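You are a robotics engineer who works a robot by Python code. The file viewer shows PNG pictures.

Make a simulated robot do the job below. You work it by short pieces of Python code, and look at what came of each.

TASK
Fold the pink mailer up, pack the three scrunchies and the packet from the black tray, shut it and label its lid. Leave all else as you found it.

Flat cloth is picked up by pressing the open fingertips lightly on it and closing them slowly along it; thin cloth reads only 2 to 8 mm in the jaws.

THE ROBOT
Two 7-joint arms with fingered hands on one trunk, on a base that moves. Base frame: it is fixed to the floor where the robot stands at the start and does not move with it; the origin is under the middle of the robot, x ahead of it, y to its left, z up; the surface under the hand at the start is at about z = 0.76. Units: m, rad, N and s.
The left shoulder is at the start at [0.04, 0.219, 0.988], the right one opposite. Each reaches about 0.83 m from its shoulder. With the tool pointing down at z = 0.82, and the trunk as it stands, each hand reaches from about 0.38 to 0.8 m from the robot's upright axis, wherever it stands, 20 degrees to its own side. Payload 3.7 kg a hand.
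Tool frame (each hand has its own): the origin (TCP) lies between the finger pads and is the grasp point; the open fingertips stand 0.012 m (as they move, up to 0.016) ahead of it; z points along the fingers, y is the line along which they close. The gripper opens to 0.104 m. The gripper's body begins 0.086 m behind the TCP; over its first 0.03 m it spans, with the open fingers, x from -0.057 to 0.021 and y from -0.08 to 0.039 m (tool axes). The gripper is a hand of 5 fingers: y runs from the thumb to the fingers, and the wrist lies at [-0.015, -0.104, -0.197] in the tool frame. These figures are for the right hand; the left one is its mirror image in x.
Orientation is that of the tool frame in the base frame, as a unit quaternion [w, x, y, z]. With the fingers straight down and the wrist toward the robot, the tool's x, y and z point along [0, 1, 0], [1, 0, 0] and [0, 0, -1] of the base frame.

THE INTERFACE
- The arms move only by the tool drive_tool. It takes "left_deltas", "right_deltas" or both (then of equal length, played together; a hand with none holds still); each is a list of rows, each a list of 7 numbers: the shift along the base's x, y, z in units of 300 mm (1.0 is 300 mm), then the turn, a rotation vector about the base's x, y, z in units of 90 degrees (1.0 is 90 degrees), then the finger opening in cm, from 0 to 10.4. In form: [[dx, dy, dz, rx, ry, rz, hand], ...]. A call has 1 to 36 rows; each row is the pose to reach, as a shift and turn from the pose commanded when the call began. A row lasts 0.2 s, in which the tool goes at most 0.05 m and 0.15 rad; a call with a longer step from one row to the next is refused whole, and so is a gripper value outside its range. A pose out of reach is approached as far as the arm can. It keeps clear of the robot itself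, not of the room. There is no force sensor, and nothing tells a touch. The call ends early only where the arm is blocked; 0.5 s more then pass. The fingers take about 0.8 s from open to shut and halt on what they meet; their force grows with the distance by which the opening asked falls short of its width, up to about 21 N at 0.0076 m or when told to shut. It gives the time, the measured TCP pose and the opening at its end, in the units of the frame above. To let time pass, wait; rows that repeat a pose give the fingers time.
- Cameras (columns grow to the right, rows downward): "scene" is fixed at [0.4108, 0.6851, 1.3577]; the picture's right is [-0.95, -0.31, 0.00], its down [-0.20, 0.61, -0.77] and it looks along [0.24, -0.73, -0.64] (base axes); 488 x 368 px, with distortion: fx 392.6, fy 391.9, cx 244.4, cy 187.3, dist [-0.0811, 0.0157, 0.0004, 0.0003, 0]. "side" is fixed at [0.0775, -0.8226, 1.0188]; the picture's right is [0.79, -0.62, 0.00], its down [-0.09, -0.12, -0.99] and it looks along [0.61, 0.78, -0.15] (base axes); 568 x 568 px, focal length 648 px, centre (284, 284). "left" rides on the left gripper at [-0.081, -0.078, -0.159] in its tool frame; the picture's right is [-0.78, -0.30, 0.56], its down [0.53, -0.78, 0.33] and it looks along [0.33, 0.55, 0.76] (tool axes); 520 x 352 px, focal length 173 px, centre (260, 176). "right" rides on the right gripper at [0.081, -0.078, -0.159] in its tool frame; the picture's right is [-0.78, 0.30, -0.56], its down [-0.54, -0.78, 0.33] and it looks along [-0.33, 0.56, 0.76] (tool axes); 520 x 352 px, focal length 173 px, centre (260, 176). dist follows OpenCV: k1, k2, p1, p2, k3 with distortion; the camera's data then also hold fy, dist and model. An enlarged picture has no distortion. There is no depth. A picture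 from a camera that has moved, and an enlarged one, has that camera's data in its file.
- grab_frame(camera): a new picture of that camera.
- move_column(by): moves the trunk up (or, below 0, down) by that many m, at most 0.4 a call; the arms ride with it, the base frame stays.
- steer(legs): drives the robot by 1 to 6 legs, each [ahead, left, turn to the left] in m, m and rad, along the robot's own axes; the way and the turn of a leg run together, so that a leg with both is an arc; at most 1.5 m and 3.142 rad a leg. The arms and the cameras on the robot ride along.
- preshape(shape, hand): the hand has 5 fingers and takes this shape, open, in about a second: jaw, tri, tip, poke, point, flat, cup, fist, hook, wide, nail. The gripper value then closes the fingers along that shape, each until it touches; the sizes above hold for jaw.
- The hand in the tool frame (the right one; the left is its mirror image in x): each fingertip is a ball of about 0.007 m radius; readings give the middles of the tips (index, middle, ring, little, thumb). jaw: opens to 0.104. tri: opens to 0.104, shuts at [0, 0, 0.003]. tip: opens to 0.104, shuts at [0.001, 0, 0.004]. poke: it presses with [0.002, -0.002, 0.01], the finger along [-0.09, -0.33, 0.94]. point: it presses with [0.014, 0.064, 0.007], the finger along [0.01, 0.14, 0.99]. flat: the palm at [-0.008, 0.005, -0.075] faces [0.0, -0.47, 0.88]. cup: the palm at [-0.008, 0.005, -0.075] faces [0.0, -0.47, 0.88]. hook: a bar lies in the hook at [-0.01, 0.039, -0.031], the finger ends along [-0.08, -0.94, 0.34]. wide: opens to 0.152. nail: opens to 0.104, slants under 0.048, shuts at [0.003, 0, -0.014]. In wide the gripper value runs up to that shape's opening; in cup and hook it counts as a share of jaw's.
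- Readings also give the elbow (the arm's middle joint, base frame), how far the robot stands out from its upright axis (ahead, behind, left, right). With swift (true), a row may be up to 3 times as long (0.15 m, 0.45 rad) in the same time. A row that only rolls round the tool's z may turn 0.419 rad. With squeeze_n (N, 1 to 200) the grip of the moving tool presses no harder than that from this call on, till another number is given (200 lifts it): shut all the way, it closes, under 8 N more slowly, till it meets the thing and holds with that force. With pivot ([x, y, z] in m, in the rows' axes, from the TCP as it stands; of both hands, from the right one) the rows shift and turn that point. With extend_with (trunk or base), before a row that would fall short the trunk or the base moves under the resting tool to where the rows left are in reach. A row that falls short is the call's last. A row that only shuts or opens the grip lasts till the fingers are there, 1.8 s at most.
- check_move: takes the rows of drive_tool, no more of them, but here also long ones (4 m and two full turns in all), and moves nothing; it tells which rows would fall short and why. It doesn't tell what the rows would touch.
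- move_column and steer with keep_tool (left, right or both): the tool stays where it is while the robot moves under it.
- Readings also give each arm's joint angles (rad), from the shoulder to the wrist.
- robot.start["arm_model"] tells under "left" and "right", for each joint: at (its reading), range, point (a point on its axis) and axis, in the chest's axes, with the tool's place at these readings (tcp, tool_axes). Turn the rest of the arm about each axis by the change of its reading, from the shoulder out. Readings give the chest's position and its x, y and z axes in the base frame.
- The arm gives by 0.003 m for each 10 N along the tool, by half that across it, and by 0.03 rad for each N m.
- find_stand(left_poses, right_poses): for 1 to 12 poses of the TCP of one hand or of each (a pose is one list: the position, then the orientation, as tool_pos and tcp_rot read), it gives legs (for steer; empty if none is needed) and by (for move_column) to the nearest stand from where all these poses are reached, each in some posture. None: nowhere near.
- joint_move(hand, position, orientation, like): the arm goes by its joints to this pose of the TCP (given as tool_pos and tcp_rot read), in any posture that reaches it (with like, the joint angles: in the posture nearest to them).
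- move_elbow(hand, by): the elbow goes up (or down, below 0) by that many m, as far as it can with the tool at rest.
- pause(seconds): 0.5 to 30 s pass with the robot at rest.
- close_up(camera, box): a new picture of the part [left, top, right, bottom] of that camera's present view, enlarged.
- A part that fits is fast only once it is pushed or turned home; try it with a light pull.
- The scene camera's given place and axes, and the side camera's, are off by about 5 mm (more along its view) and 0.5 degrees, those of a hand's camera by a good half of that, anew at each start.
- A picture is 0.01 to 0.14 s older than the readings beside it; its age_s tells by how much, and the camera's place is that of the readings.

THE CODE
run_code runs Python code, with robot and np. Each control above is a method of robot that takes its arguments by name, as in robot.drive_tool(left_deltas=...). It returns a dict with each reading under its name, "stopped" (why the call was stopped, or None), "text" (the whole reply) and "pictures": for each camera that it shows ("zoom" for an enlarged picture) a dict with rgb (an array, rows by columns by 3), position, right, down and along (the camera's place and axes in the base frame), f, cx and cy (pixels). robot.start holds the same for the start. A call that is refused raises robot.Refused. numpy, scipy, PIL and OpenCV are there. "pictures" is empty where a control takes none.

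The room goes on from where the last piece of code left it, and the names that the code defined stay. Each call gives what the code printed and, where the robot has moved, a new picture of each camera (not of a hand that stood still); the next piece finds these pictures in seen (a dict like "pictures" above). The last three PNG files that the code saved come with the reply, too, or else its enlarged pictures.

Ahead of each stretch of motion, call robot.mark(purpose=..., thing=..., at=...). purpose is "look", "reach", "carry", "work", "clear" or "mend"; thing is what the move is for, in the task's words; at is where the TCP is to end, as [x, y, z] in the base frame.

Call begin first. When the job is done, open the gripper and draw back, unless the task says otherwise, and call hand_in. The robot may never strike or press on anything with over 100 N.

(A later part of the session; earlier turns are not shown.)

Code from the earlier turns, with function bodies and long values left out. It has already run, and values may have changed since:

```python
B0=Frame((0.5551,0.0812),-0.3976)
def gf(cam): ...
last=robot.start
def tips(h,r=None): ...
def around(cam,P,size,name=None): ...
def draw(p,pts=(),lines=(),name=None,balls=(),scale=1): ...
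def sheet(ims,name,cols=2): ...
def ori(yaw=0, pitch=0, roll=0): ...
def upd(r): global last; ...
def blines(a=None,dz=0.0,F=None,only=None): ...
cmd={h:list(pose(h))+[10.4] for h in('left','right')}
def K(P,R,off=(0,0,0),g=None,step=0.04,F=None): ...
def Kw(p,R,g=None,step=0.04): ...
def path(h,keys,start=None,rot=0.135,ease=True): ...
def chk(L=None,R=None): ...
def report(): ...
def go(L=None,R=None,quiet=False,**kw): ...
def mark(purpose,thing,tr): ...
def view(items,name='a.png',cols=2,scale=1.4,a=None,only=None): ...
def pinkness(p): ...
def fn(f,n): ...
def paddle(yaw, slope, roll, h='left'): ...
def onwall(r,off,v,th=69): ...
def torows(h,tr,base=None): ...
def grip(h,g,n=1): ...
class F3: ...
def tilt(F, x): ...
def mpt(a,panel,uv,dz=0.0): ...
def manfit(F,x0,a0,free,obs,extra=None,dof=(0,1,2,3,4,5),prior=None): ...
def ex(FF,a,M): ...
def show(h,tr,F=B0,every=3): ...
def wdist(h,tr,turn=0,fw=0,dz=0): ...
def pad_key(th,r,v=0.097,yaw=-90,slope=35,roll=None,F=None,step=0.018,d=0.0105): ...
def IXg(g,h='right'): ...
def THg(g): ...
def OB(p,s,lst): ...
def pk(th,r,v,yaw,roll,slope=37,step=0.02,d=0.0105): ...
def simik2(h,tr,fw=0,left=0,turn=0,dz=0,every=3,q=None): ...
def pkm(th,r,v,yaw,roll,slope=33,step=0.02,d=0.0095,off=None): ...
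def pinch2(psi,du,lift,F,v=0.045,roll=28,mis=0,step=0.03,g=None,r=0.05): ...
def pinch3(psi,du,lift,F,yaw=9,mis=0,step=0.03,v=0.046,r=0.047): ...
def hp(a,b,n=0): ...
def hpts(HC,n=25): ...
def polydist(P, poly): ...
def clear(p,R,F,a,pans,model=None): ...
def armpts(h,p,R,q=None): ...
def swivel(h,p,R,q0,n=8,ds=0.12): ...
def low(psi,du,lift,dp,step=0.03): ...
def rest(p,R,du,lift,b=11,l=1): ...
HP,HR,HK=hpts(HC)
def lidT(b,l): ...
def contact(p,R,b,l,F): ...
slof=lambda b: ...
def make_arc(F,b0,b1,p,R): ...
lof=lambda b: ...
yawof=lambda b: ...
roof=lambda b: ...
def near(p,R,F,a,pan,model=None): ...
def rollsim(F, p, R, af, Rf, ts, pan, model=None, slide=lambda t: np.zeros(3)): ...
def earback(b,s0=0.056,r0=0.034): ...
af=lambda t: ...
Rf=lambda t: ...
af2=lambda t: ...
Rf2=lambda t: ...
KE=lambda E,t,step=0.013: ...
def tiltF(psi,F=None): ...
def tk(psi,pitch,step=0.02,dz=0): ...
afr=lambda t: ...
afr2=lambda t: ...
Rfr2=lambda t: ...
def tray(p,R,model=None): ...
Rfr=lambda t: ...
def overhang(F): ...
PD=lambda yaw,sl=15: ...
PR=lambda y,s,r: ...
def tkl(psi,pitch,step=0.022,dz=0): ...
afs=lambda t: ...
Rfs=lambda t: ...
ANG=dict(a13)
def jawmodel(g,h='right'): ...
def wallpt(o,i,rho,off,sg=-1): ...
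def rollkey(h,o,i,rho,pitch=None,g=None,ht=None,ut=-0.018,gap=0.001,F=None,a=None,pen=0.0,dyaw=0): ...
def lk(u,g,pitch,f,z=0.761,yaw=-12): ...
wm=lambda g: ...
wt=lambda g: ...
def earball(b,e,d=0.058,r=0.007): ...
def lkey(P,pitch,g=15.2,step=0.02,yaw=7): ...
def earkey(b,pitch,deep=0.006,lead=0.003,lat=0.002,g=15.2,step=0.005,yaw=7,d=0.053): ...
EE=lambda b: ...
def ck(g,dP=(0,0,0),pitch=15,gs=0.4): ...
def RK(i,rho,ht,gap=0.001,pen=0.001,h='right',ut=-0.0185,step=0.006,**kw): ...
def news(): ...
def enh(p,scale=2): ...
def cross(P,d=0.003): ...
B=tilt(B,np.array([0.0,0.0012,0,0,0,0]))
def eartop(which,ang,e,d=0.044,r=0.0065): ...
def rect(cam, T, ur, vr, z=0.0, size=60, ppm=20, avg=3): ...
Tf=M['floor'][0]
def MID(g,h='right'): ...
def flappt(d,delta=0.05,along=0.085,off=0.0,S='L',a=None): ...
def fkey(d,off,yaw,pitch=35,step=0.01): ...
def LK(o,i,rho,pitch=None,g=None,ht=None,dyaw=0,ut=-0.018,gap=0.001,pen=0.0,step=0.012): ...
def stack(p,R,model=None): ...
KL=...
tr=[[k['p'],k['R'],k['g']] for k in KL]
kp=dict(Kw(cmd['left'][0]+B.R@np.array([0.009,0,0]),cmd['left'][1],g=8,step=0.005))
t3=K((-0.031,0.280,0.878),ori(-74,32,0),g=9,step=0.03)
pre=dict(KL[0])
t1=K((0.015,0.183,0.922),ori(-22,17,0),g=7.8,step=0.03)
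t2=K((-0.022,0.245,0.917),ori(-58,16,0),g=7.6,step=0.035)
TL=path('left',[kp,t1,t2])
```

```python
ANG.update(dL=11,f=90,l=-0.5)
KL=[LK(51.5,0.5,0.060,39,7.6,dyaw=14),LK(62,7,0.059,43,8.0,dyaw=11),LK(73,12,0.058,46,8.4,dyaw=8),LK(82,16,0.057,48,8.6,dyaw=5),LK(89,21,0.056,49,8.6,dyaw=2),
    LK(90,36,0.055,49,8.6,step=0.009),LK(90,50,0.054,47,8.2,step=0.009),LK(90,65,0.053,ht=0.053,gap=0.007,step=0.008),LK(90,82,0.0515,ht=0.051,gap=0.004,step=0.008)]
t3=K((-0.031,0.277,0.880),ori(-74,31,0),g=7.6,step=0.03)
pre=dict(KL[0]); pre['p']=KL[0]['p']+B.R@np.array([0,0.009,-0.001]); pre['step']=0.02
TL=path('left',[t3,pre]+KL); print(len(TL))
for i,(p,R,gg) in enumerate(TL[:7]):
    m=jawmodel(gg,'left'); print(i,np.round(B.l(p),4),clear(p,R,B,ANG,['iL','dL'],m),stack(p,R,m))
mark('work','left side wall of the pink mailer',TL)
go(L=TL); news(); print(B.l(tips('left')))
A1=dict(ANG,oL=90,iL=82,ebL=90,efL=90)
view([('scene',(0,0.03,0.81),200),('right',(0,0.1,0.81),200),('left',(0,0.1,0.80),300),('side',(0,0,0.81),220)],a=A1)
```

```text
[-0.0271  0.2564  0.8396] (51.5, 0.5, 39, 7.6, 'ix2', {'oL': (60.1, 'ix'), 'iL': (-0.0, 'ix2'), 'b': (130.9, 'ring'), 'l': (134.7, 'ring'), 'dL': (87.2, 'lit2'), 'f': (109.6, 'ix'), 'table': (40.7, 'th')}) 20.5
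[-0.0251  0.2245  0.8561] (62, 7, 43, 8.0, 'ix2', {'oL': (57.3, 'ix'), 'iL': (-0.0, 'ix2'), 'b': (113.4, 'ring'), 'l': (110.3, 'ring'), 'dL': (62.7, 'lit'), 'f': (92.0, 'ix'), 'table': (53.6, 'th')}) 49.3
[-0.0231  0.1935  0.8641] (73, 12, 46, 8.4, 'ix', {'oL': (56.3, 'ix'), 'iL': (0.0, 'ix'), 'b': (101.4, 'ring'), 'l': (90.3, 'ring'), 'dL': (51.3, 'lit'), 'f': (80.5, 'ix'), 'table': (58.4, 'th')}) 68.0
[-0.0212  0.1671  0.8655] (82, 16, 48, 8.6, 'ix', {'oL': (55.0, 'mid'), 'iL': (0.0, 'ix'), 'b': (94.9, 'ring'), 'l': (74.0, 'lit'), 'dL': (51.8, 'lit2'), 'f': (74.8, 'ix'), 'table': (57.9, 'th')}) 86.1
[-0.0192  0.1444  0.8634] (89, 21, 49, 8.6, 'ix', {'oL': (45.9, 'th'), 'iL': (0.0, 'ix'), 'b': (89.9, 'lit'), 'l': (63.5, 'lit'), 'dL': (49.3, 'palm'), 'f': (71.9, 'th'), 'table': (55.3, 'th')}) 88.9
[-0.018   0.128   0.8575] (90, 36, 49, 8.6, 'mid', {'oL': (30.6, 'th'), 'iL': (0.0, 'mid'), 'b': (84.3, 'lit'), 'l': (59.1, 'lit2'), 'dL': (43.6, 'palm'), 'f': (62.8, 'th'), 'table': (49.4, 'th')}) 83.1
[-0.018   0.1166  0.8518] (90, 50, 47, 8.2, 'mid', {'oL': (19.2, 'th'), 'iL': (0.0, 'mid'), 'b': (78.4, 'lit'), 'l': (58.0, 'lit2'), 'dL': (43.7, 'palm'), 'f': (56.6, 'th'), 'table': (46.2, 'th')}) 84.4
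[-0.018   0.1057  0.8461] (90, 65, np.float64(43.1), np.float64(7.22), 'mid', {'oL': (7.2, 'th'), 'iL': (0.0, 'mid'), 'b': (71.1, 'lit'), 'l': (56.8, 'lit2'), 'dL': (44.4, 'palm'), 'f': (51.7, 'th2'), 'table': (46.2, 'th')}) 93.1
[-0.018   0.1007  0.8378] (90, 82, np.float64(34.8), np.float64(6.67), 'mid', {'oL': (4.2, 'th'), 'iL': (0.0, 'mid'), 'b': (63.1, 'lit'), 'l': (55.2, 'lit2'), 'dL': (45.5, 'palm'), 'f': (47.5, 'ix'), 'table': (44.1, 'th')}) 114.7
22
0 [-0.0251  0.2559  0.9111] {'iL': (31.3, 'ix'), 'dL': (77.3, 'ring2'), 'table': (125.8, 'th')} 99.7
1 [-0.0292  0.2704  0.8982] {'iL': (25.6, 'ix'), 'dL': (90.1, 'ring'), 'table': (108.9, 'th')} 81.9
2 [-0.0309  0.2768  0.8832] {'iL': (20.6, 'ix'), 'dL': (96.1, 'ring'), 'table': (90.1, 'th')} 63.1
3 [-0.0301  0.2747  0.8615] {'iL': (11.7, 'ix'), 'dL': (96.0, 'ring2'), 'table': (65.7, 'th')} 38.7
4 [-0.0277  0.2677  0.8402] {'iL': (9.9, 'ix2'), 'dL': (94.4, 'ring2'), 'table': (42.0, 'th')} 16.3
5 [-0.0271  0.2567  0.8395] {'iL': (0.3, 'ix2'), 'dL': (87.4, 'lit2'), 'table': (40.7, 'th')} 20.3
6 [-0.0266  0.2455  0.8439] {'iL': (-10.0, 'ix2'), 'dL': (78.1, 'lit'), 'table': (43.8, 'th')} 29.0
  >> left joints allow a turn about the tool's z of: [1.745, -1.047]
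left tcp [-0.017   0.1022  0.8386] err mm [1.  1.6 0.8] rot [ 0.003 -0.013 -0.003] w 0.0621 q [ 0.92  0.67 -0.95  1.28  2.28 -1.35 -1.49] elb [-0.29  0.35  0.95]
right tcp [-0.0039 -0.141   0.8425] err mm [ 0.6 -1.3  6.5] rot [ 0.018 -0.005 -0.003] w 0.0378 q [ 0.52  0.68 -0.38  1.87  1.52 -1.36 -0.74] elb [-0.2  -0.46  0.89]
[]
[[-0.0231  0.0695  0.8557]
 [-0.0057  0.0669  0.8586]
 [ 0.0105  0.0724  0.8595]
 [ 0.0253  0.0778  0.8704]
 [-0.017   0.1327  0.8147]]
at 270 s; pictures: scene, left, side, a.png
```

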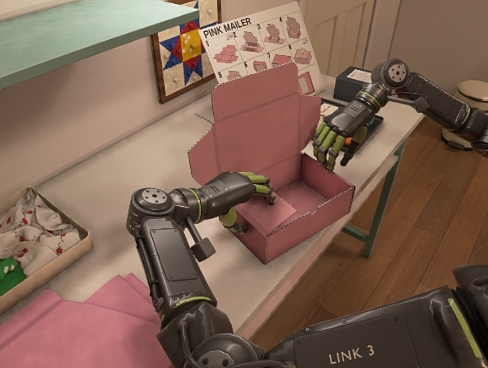

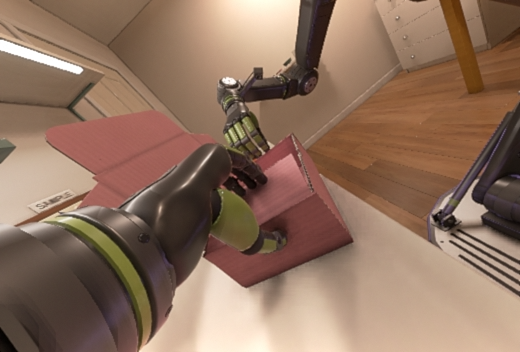

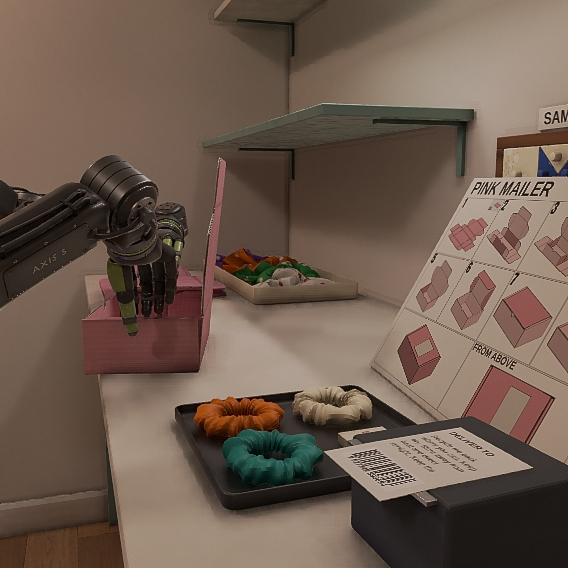

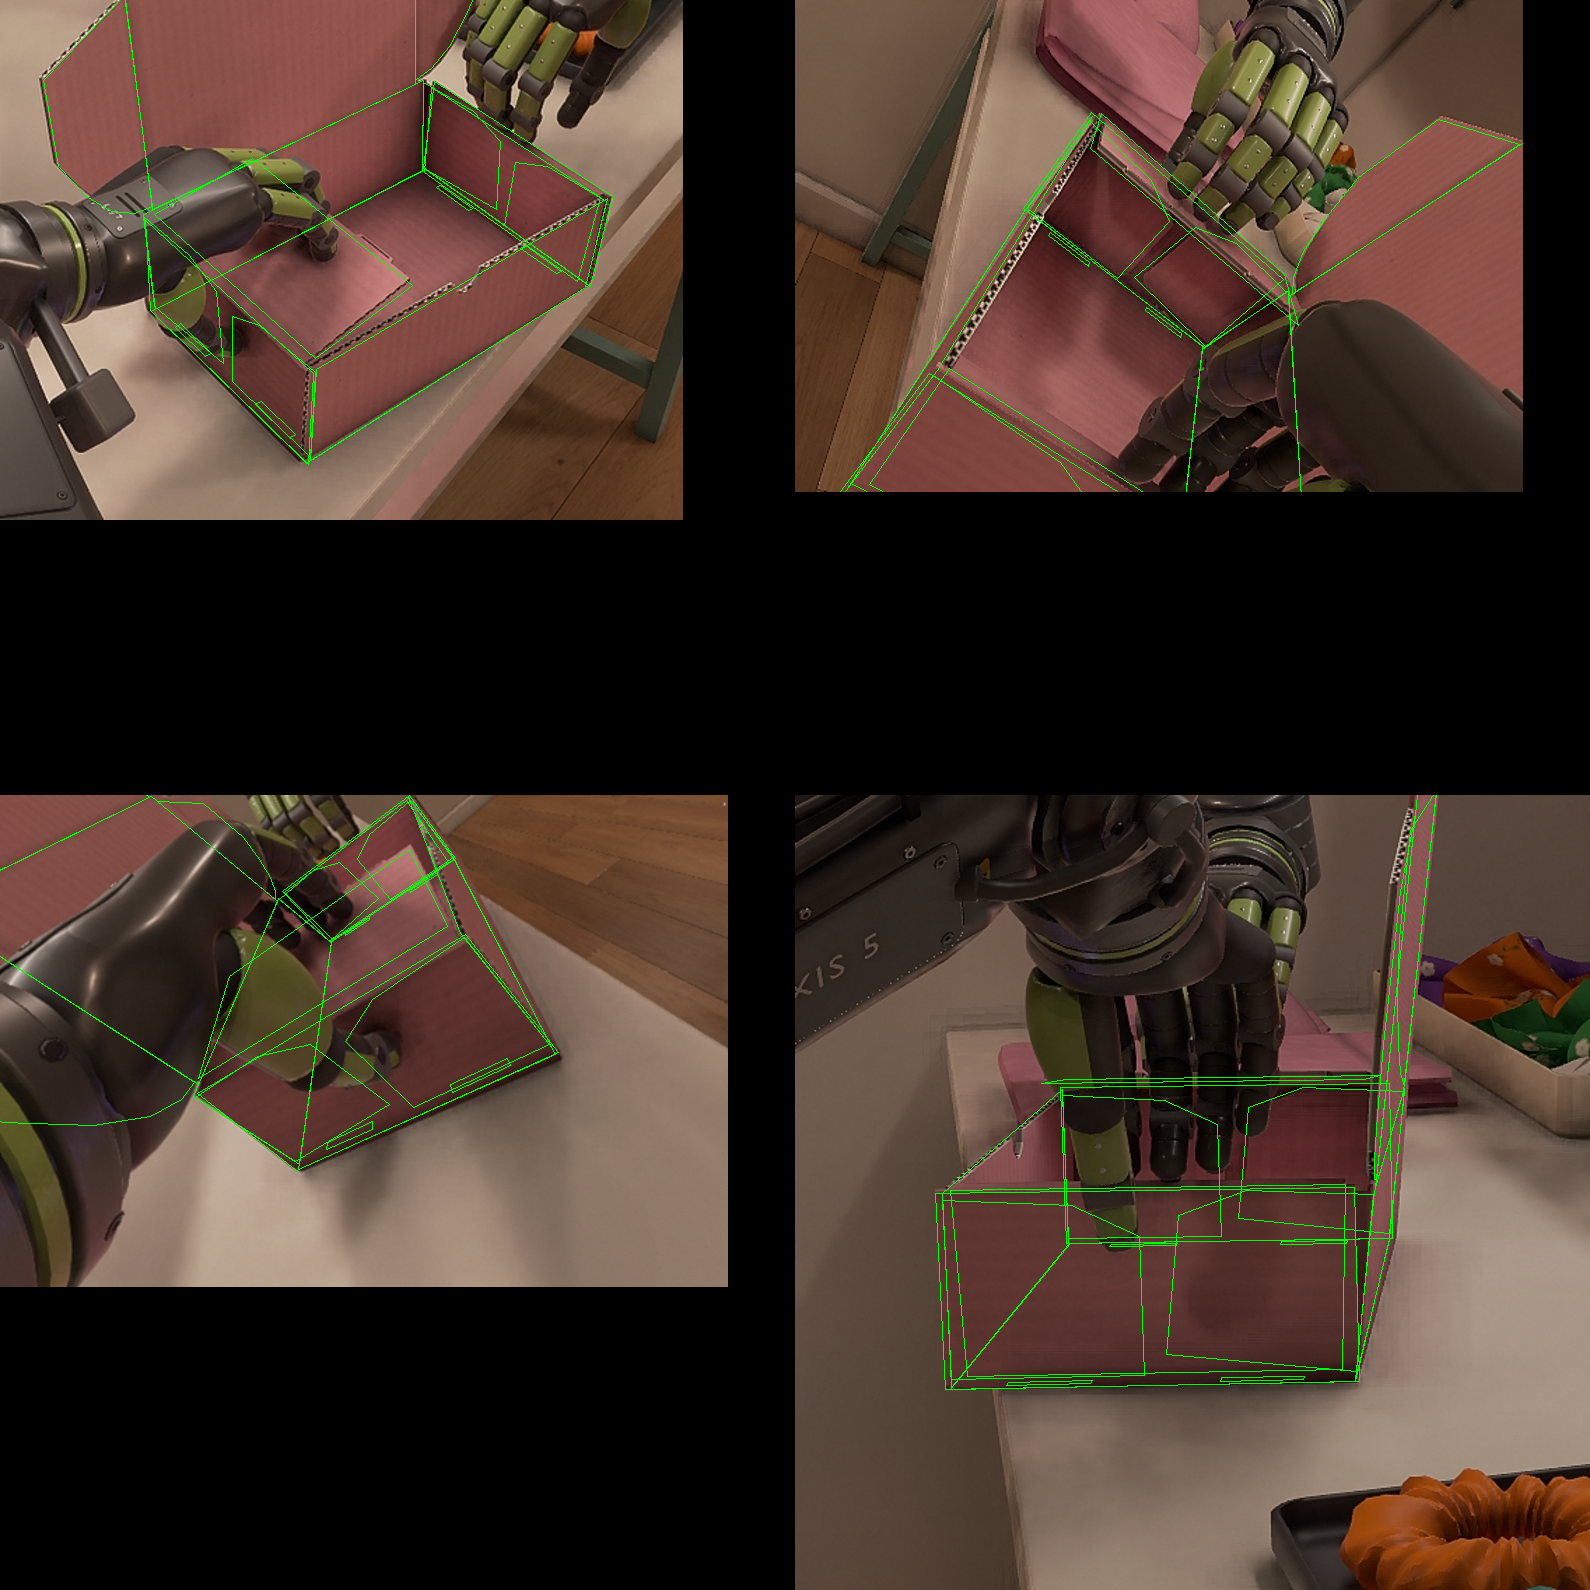

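```python
ANG.update(oL=90,iL=82,ebL=90,efL=90)
KL=[LK(90,95,0.051,ht=0.048,gap=0.002,pen=0.001,step=0.007),LK(90,110,0.0505,ht=0.044,pen=0.001,step=0.007,dyaw=-1),LK(90,125,0.050,ht=0.040,pen=0.001,step=0.007,dyaw=-2),
    LK(90,140,0.049,ht=0.036,pen=0.001,step=0.006,dyaw=-3,gap=0.0005),LK(90,155,0.048,ht=0.034,pen=0.001,step=0.006,dyaw=-4,gap=0.0005),LK(90,167,0.047,ht=0.0325,pen=0.001,step=0.005,dyaw=-4,gap=0.0)]
for k in KL: k['gs']=0.5
k1=K((-0.0185,0.1160,0.7960),ori(-94,1,0),g=0.6,step=0.003); k1['gs']=0.5
k2=K((-0.0185,0.1160,0.7960),ori(-94,1,0),g=0.0,step=0.003); k2['gs']=0.6
TL=path('left',KL+[k1,k2],rot=0.06); TL+=[TL[-1]]*2; print(len(TL))
mark('work','left inner wall of the pink mailer and its tabs',TL)
go(L=TL); news(); print(B.l(tips('left')))
ANG.update(iL=180)
view([('scene',(0,0.03,0.81),200),('right',(0,0.11,0.79),110),('left',(0,0.11,0.81),260),('side',(0.03,0.11,0.81),120)],a=ANG,only=['floor','oL','slotL1','slotL-1'])
```

```text
[-0.018   0.0982  0.8298] (90, 95, np.float64(28.5), np.float64(6.17), 'mid', {'oL': (2.2, 'th'), 'iL': (-1.0, 'mid'), 'b': (57.2, 'lit'), 'l': (53.7, 'lit2'), 'dL': (46.4, 'palm'), 'f': (44.0, 'ix'), 'table': (41.1, 'th')}) 128.8
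[-0.0174  0.0977  0.8208] (90, 110, np.float64(22.1), np.float64(5.6), 'mid', {'oL': (1.1, 'th'), 'iL': (-1.0, 'mid'), 'b': (52.9, 'lit'), 'l': (51.9, 'lit2'), 'dL': (45.5, 'palm'), 'f': (41.9, 'ix2'), 'table': (37.0, 'th')}) 141.3
[-0.0169  0.0996  0.8121] (90, 125, np.float64(16.0), np.float64(4.91), 'ix', {'oL': (1.2, 'th'), 'iL': (-1.0, 'ix'), 'b': (50.3, 'lit2'), 'l': (50.3, 'lit2'), 'dL': (44.7, 'palm'), 'f': (41.6, 'ix2'), 'table': (32.7, 'th')}) 149.6
[-0.0166  0.1029  0.8047] (90, 140, np.float64(11.2), np.float64(3.97), 'ix', {'oL': (0.7, 'th'), 'iL': (-1.0, 'ix'), 'b': (49.1, 'lit2'), 'l': (49.9, 'palm'), 'dL': (42.4, 'wrist'), 'f': (40.5, 'ix3'), 'table': (28.8, 'th')}) 150.1
[-0.0165  0.1075  0.7995] (90, 155, np.float64(5.4), np.float64(2.91), 'ix', {'oL': (0.6, 'th'), 'iL': (-1.0, 'ix'), 'b': (48.3, 'lit2'), 'l': (49.8, 'palm'), 'dL': (41.4, 'wrist'), 'f': (39.8, 'ix3'), 'table': (26.9, 'th')}) 151.3
[-0.0169  0.1116  0.7965] (90, 167, np.float64(1.9), np.float64(1.94), 'ix', {'oL': (0.2, 'th'), 'iL': (-1.0, 'ix'), 'b': (47.8, 'lit2'), 'l': (49.9, 'palm'), 'dL': (42.5, 'wrist'), 'f': (39.4, 'ix3'), 'table': (25.4, 'th')}) 151.4
18
  >> left joints allow a turn about the tool's z of: [2.094, -3.665]
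left tcp [-0.0181  0.1165  0.7967] err mm [0.4 0.5 0.7] rot [ 0.004  0.001 -0.007] w 0.0185 q [ 1.14  0.64 -1.23  1.43  1.83 -1.33 -1.2 ] elb [-0.26  0.35  0.99]
right tcp [-0.0022 -0.1388  0.843 ] err mm [2.3 0.8 7. ] rot [ 0.021 -0.004 -0.003] w 0.0374 q [ 0.52  0.68 -0.38  1.87  1.52 -1.36 -0.74] elb [-0.2  -0.46  0.89]
[]
[[-0.0252  0.1018  0.7938]
 [-0.0079  0.1016  0.7945]
 [ 0.0089  0.102   0.7965]
 [ 0.024   0.0988  0.8098]
 [-0.0169  0.1318  0.7944]]
at 275 s; pictures: scene, left, side, a.png
```

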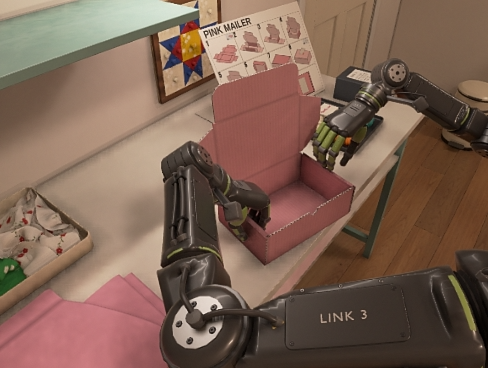

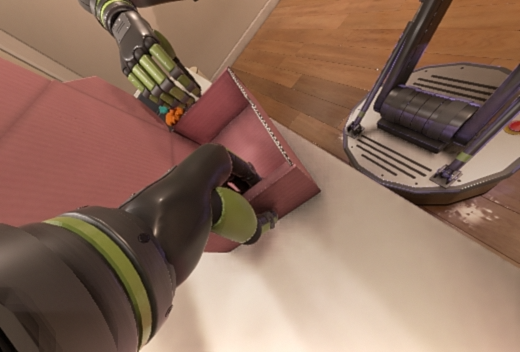

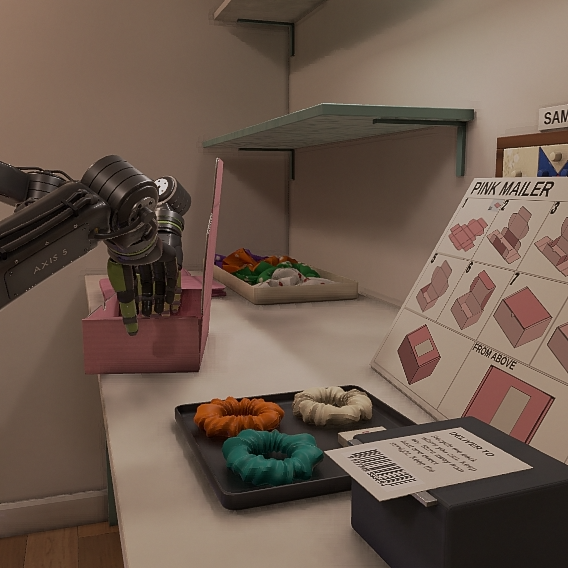

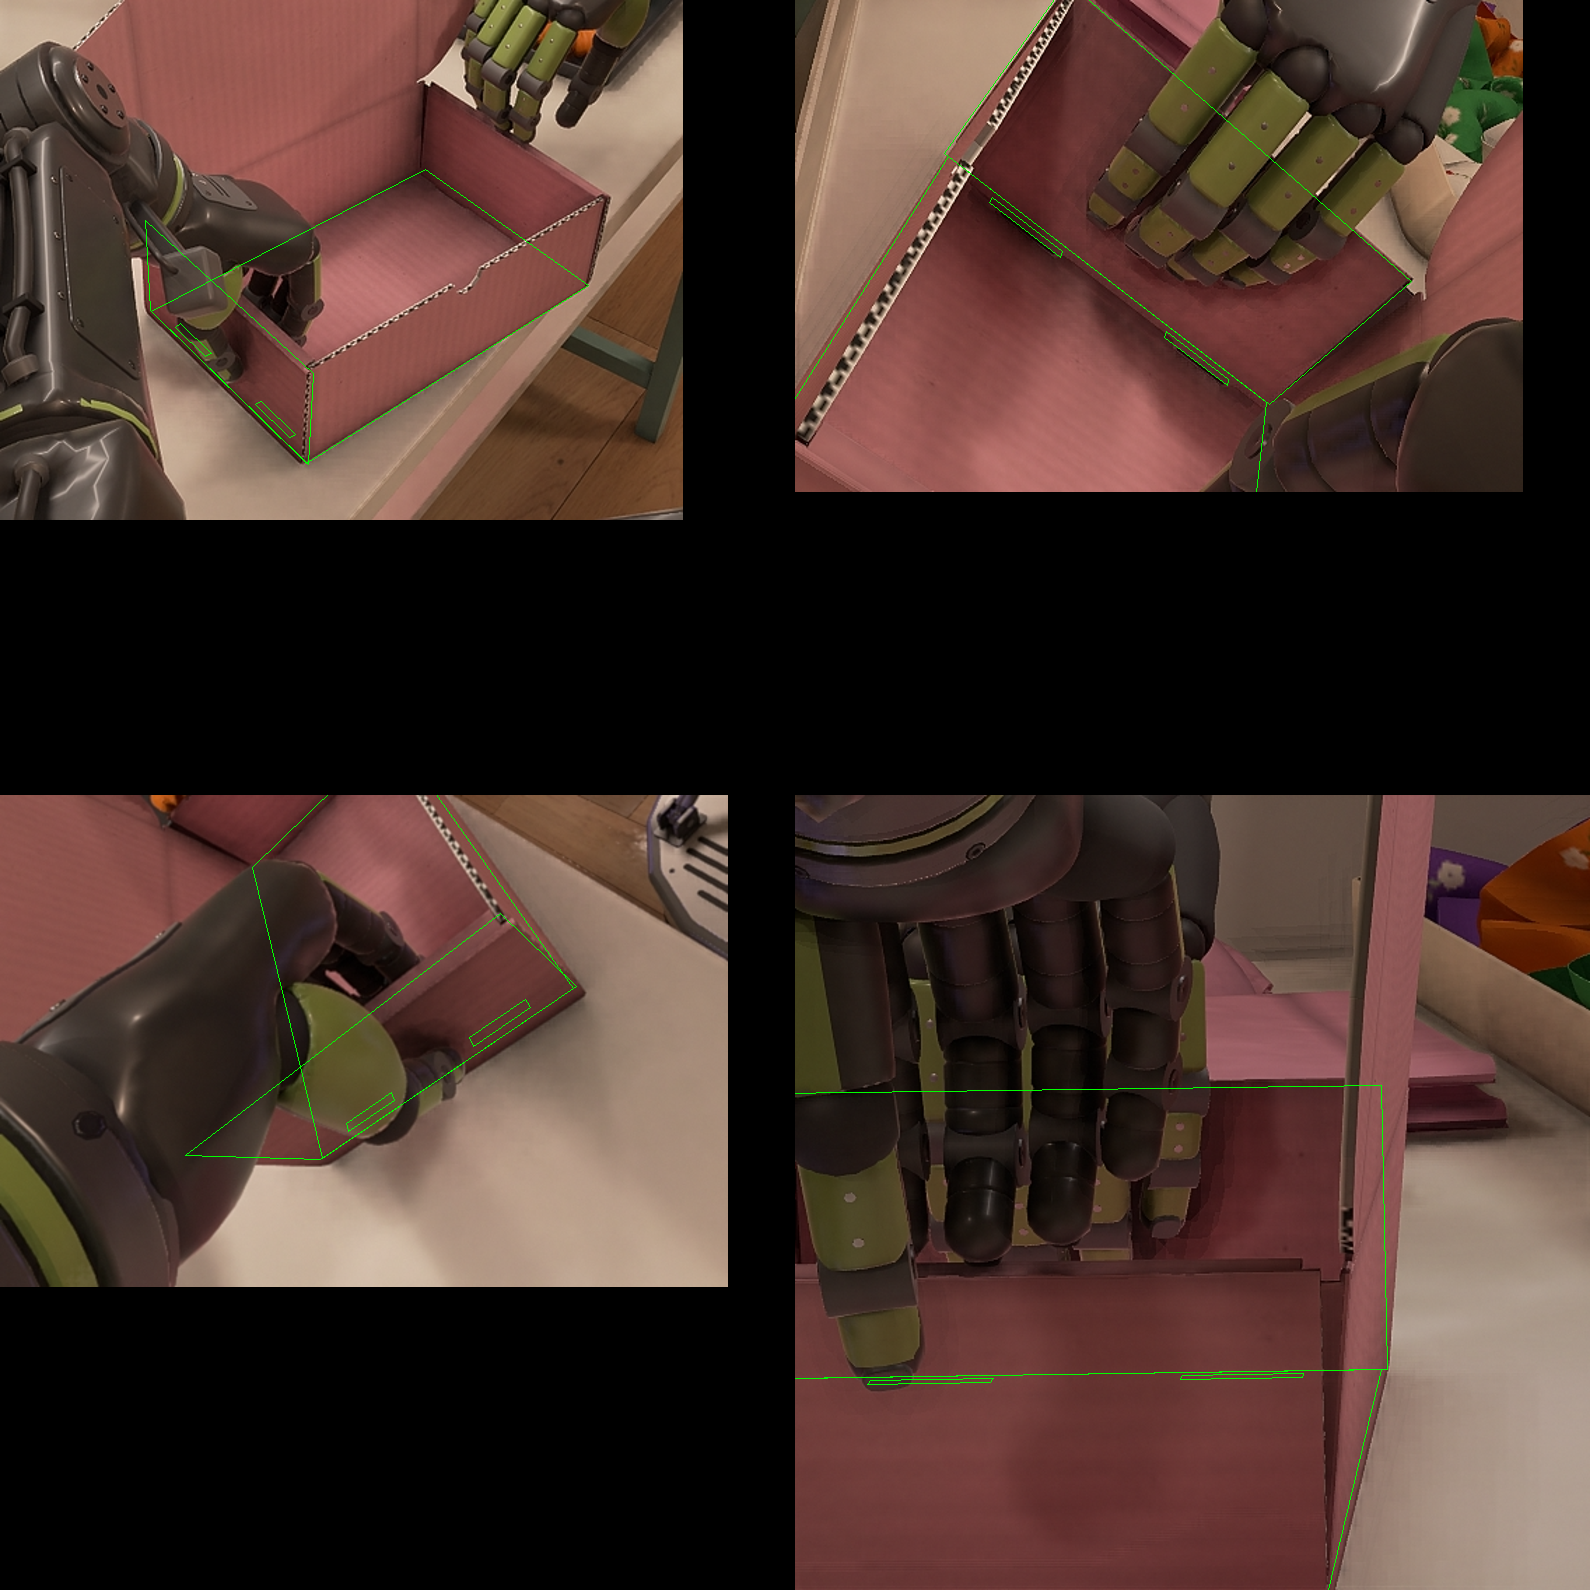

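```python
upd(robot.pause(seconds=0.8)); report(); news(); print(B.l(tips('left')))
i2=rect('right',Tf,(0.018,0.062),(0.09,0.122),z=0.0015,size=88,ppm=18)
i3=rect('right',Tf,(-0.062,-0.018),(0.09,0.122),z=0.0015,size=88,ppm=18)
ims=[i2,i3]
for cam,P,s in [('left',(-0.07,0.115,0.83),88),('scene',(-0.06,0.118,0.81),70)]:
    p=around(cam,B.w(P),s); ims.append(draw(p,lines=blines(ANG,only=['oL']),scale=1.4))
sheet(ims,'a.png',2)
```

```text
left tcp [-0.0196  0.1185  0.7956] err mm [-1.1  2.5 -0.4] rot [ 0.004  0.001 -0.005] w 0.0153 q [ 1.14  0.65 -1.23  1.43  1.83 -1.33 -1.2 ] elb [-0.26  0.35  0.99]
right tcp [-0.0023 -0.1387  0.8429] err mm [2.2 1.  6.9] rot [ 0.019 -0.004 -0.003] w 0.0373 q [ 0.52  0.68 -0.38  1.87  1.52 -1.36 -0.74] elb [-0.2  -0.46  0.89]
[]
[[-0.0256  0.107   0.7926]
 [-0.0087  0.1062  0.7929]
 [ 0.0065  0.106   0.796 ]
 [ 0.0225  0.101   0.8087]
 [-0.0176  0.1316  0.7929]]
at 276 s; pictures: scene, side, a.png
```

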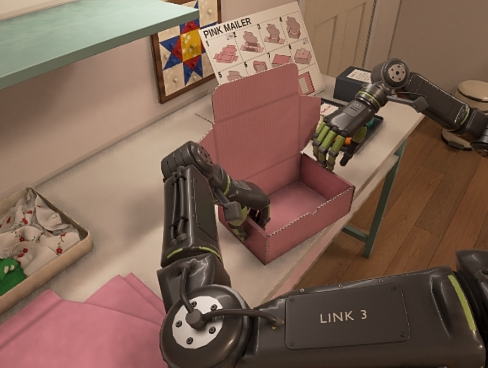

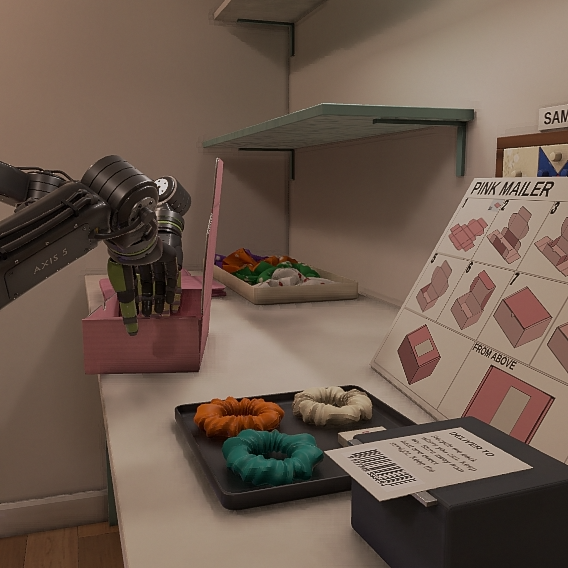

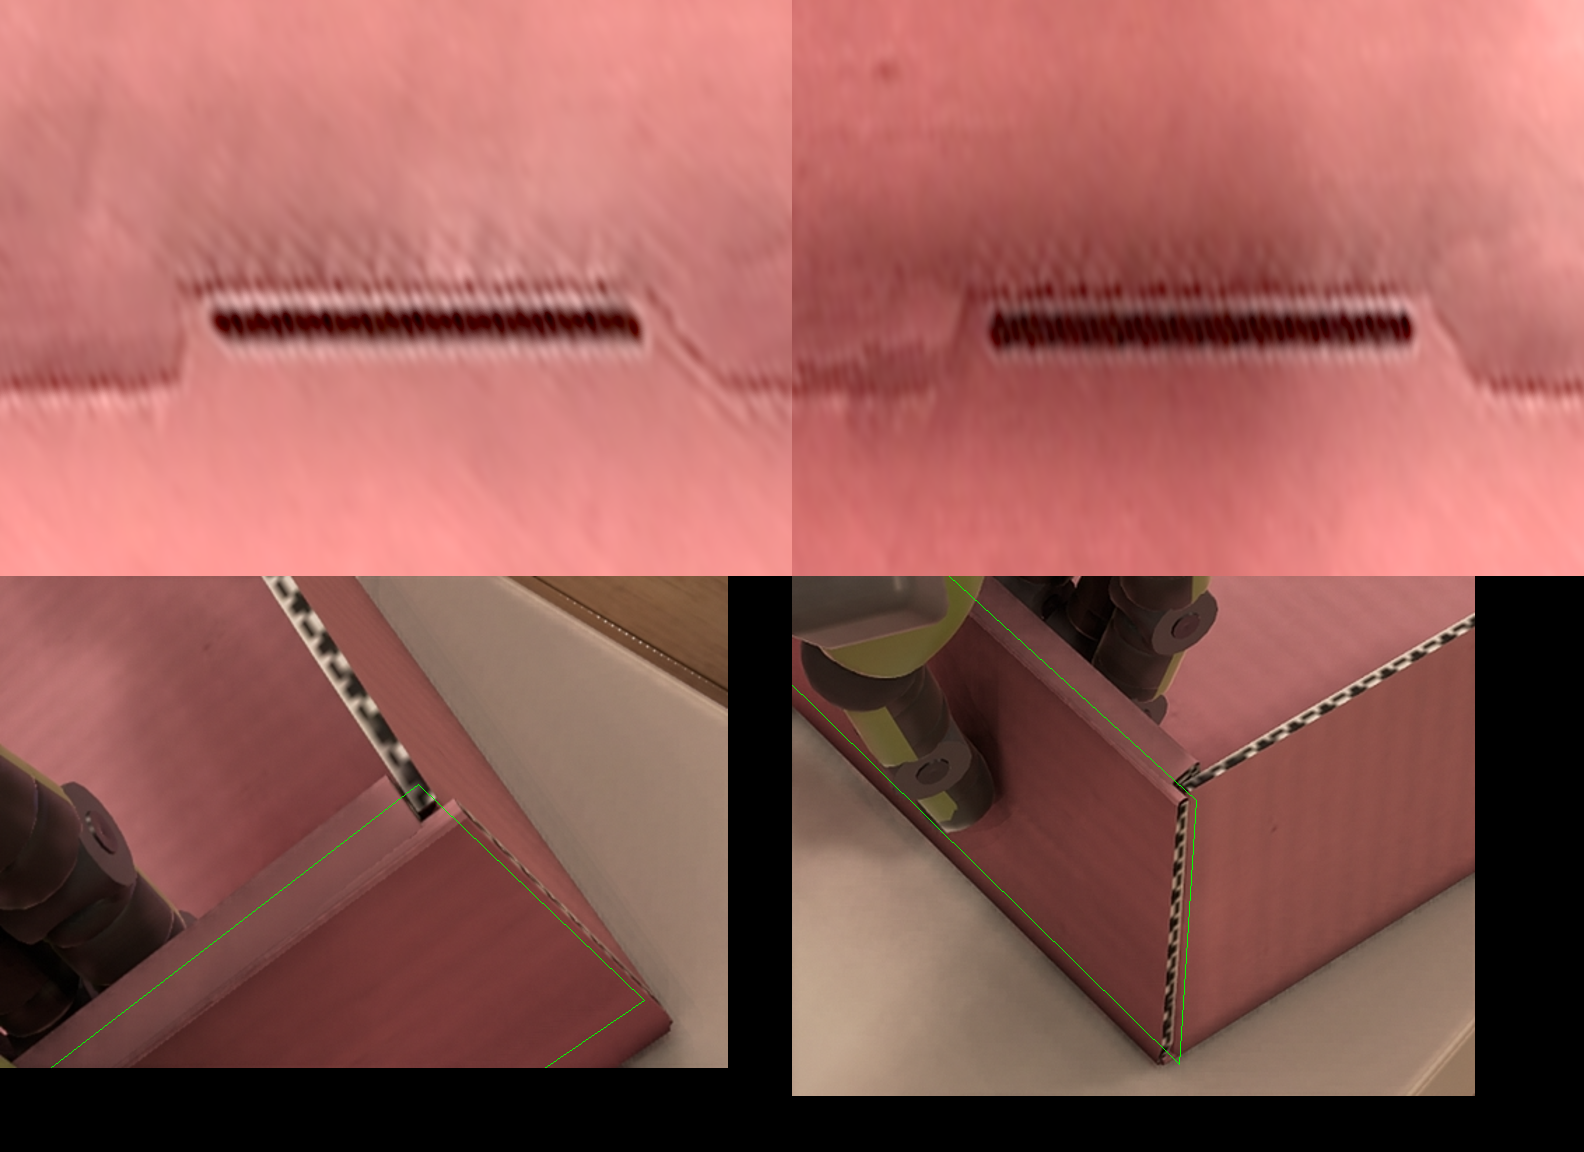

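```python
k2=K((-0.0190,0.1200,0.7985),ori(-94,2.5,0),g=0.0,step=0.002)
TL=path('left',[k2],ease=False); TL+=[TL[-1]]*3; print(len(TL))
mark('work','tabs of the left inner wall',TL)
go(L=TL,squeeze_n=200); news(); print(B.l(tips('left')))
def ltabs():
    i2=rect('right',Tf,(0.018,0.062),(0.098,0.124),z=0.0015,size=88,ppm=18)
    i3=rect('right',Tf,(-0.062,-0.018),(0.098,0.124),z=0.0015,size=88,ppm=18)
    return [i2,i3]
ims=ltabs()
for cam,P,s in [('left',(-0.07,0.115,0.83),88),('scene',(-0.06,0.118,0.81),70)]:
    p=around(cam,B.w(P),s); ims.append(draw(p,lines=blines(ANG,only=['oL']),scale=1.4))
sheet(ims,'a.png',2)
```

```text
6
  >> left joints allow a turn about the tool's z of: [2.094, -3.665]
left tcp [-0.0199  0.1205  0.7987] err mm [-0.9  0.5  0.2] rot [ 0.008  0.004 -0.001] w 0.01 q [ 1.13  0.66 -1.21  1.42  1.85 -1.33 -1.22] elb [-0.26  0.35  0.99]
right tcp [-0.002  -0.1392  0.843 ] err mm [2.5 0.4 7. ] rot [ 0.021 -0.002 -0.003] w 0.0367 q [ 0.52  0.68 -0.38  1.87  1.52 -1.36 -0.74] elb [-0.2  -0.46  0.89]
[]
[[-0.0264  0.1105  0.797 ]
 [-0.0093  0.1105  0.7973]
 [ 0.0065  0.1093  0.8   ]
 [ 0.0224  0.1081  0.8121]
 [-0.019   0.1293  0.7959]]
at 277 s; pictures: scene, left, side, a.png
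```

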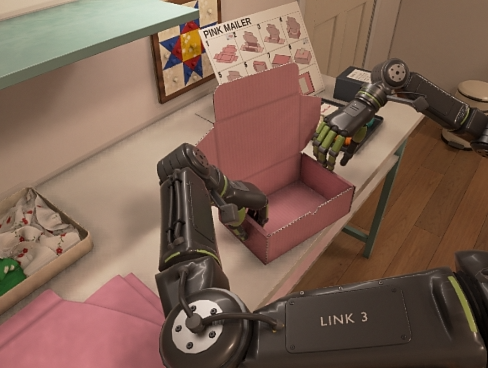

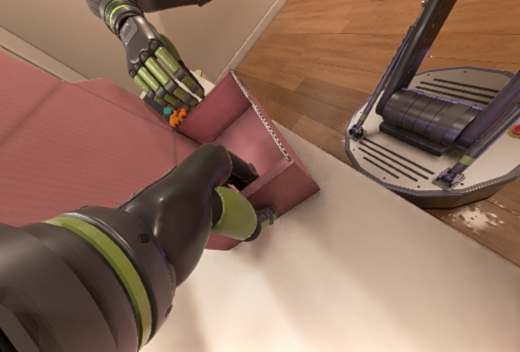

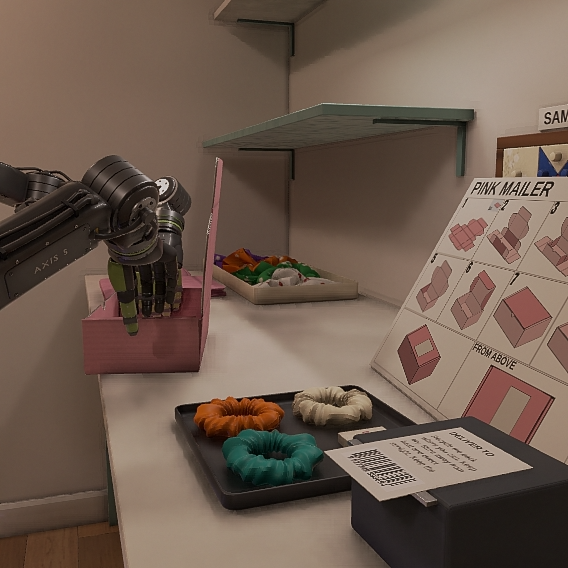

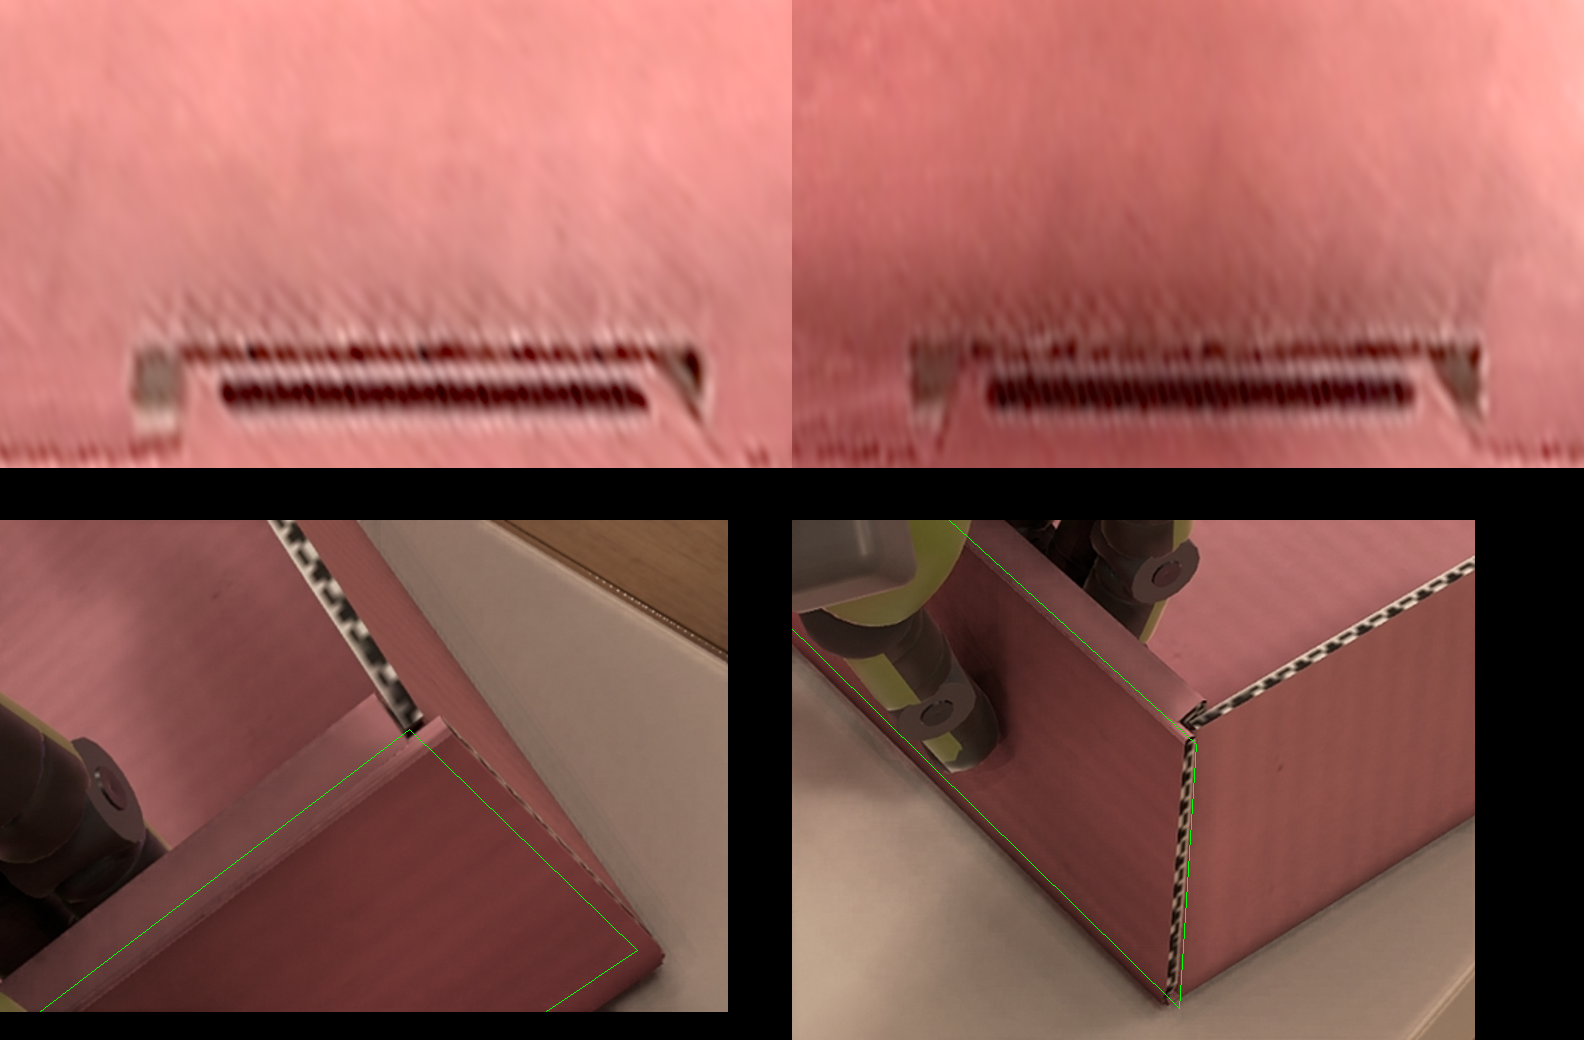

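```python
k2=K((-0.0195,0.1195,0.7895),ori(-94,-7,0),g=0.0,step=0.002)
TL=path('left',[k2],rot=0.04,ease=False); TL+=[TL[-1]]; print(len(TL))
mark('work','tabs of the left inner wall',TL)
go(L=TL); news(); print(B.l(tips('left')))
def ltabs():
    i2=rect('right',Tf,(0.018,0.062),(0.106,0.130),z=0.0015,size=88,ppm=18)
    i3=rect('right',Tf,(-0.062,-0.018),(0.106,0.130),z=0.0015,size=88,ppm=18)
    return [i2,i3]
ims=ltabs()
for cam,P,s in [('left',(-0.07,0.115,0.83),88),('scene',(-0.06,0.118,0.81),70)]:
    p=around(cam,B.w(P),s); ims.append(draw(p,lines=blines(ANG,only=['oL']),scale=1.4))
sheet(ims,'a.png',2); print(B.l(gf('right')['position']))
```

```text
6
  >> left joints allow a turn about the tool's z of: [2.094, -3.491]
left tcp [-0.0194  0.1201  0.7956] err mm [0.1 0.6 6.1] rot [-0.001 -0.     0.002] w 0.0095 q [ 1.18  0.63 -1.28  1.48  1.72 -1.34 -1.09] elb [-0.25  0.35  1.  ]
right tcp [-0.0025 -0.1389  0.8428] err mm [2.  0.7 6.8] rot [ 0.019 -0.009 -0.005] w 0.0379 q [ 0.52  0.68 -0.38  1.87  1.52 -1.36 -0.74] elb [-0.2  -0.46  0.89]
[]
[[-0.0259  0.1121  0.7921]
 [-0.0088  0.1105  0.7928]
 [ 0.0074  0.1105  0.7955]
 [ 0.0228  0.1058  0.8076]
 [-0.0183  0.1296  0.7946]]
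[-0.0856 -0.2517  0.9731]
at 279 s; pictures: scene, left, side, a.png
```

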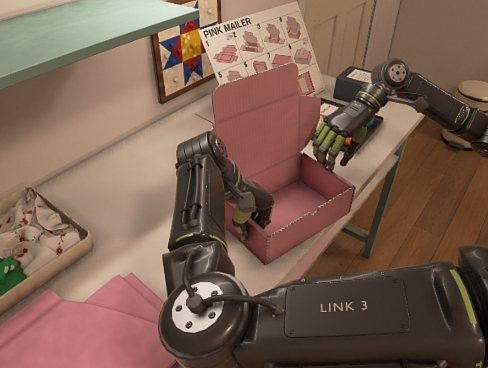

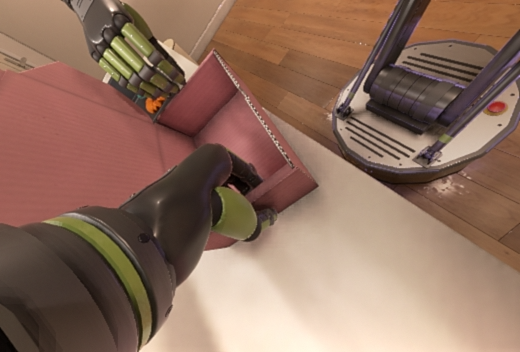

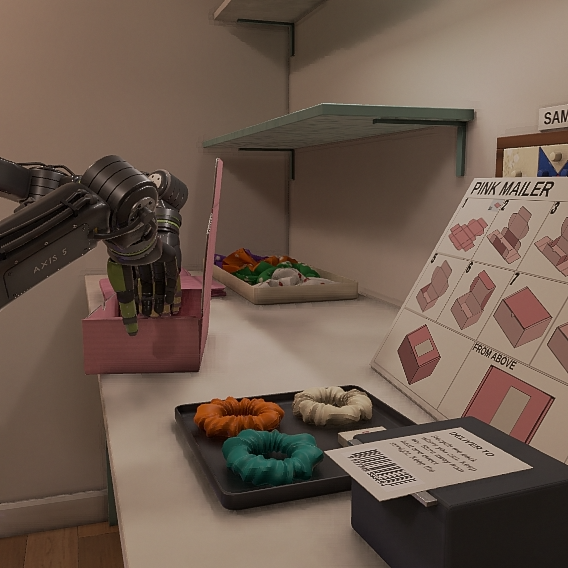

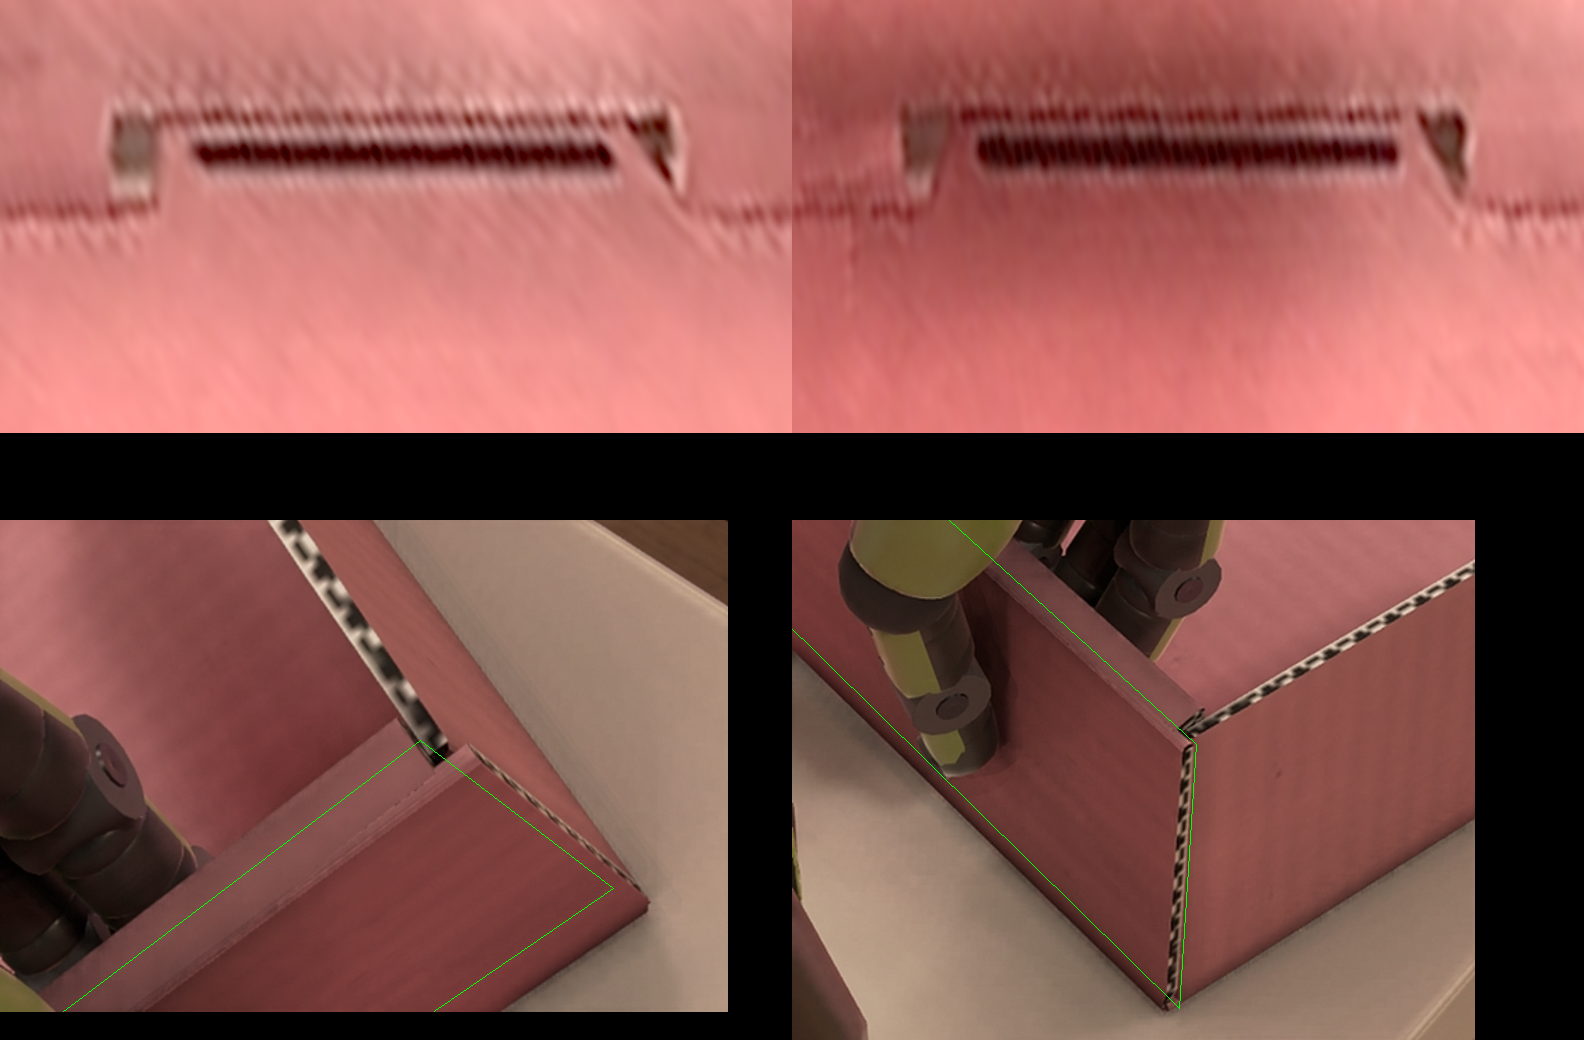

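```python
def rtabs():
    return [rect('left',Tf,(0.018,0.062),(-0.122,-0.098),z=0.0015,size=88,ppm=18),rect('left',Tf,(-0.062,-0.018),(-0.122,-0.098),z=0.0015,size=88,ppm=18)]
ims=rtabs()
for cam,P,s in [('left',(-0.07,-0.115,0.83),88),('left',(0.07,-0.115,0.83),88),('right',(0.07,0.115,0.83),88),('right',(-0.07,0.115,0.83),88)]:
    p=around(cam,B.w(P),s); ims.append(draw(p,scale=1.4))
sheet(ims,'a.png',2); print(B.l(gf('left')['position']))
```

```text
[-0.0969  0.1856  0.9672]
at 279 s; pictures: a.png
```

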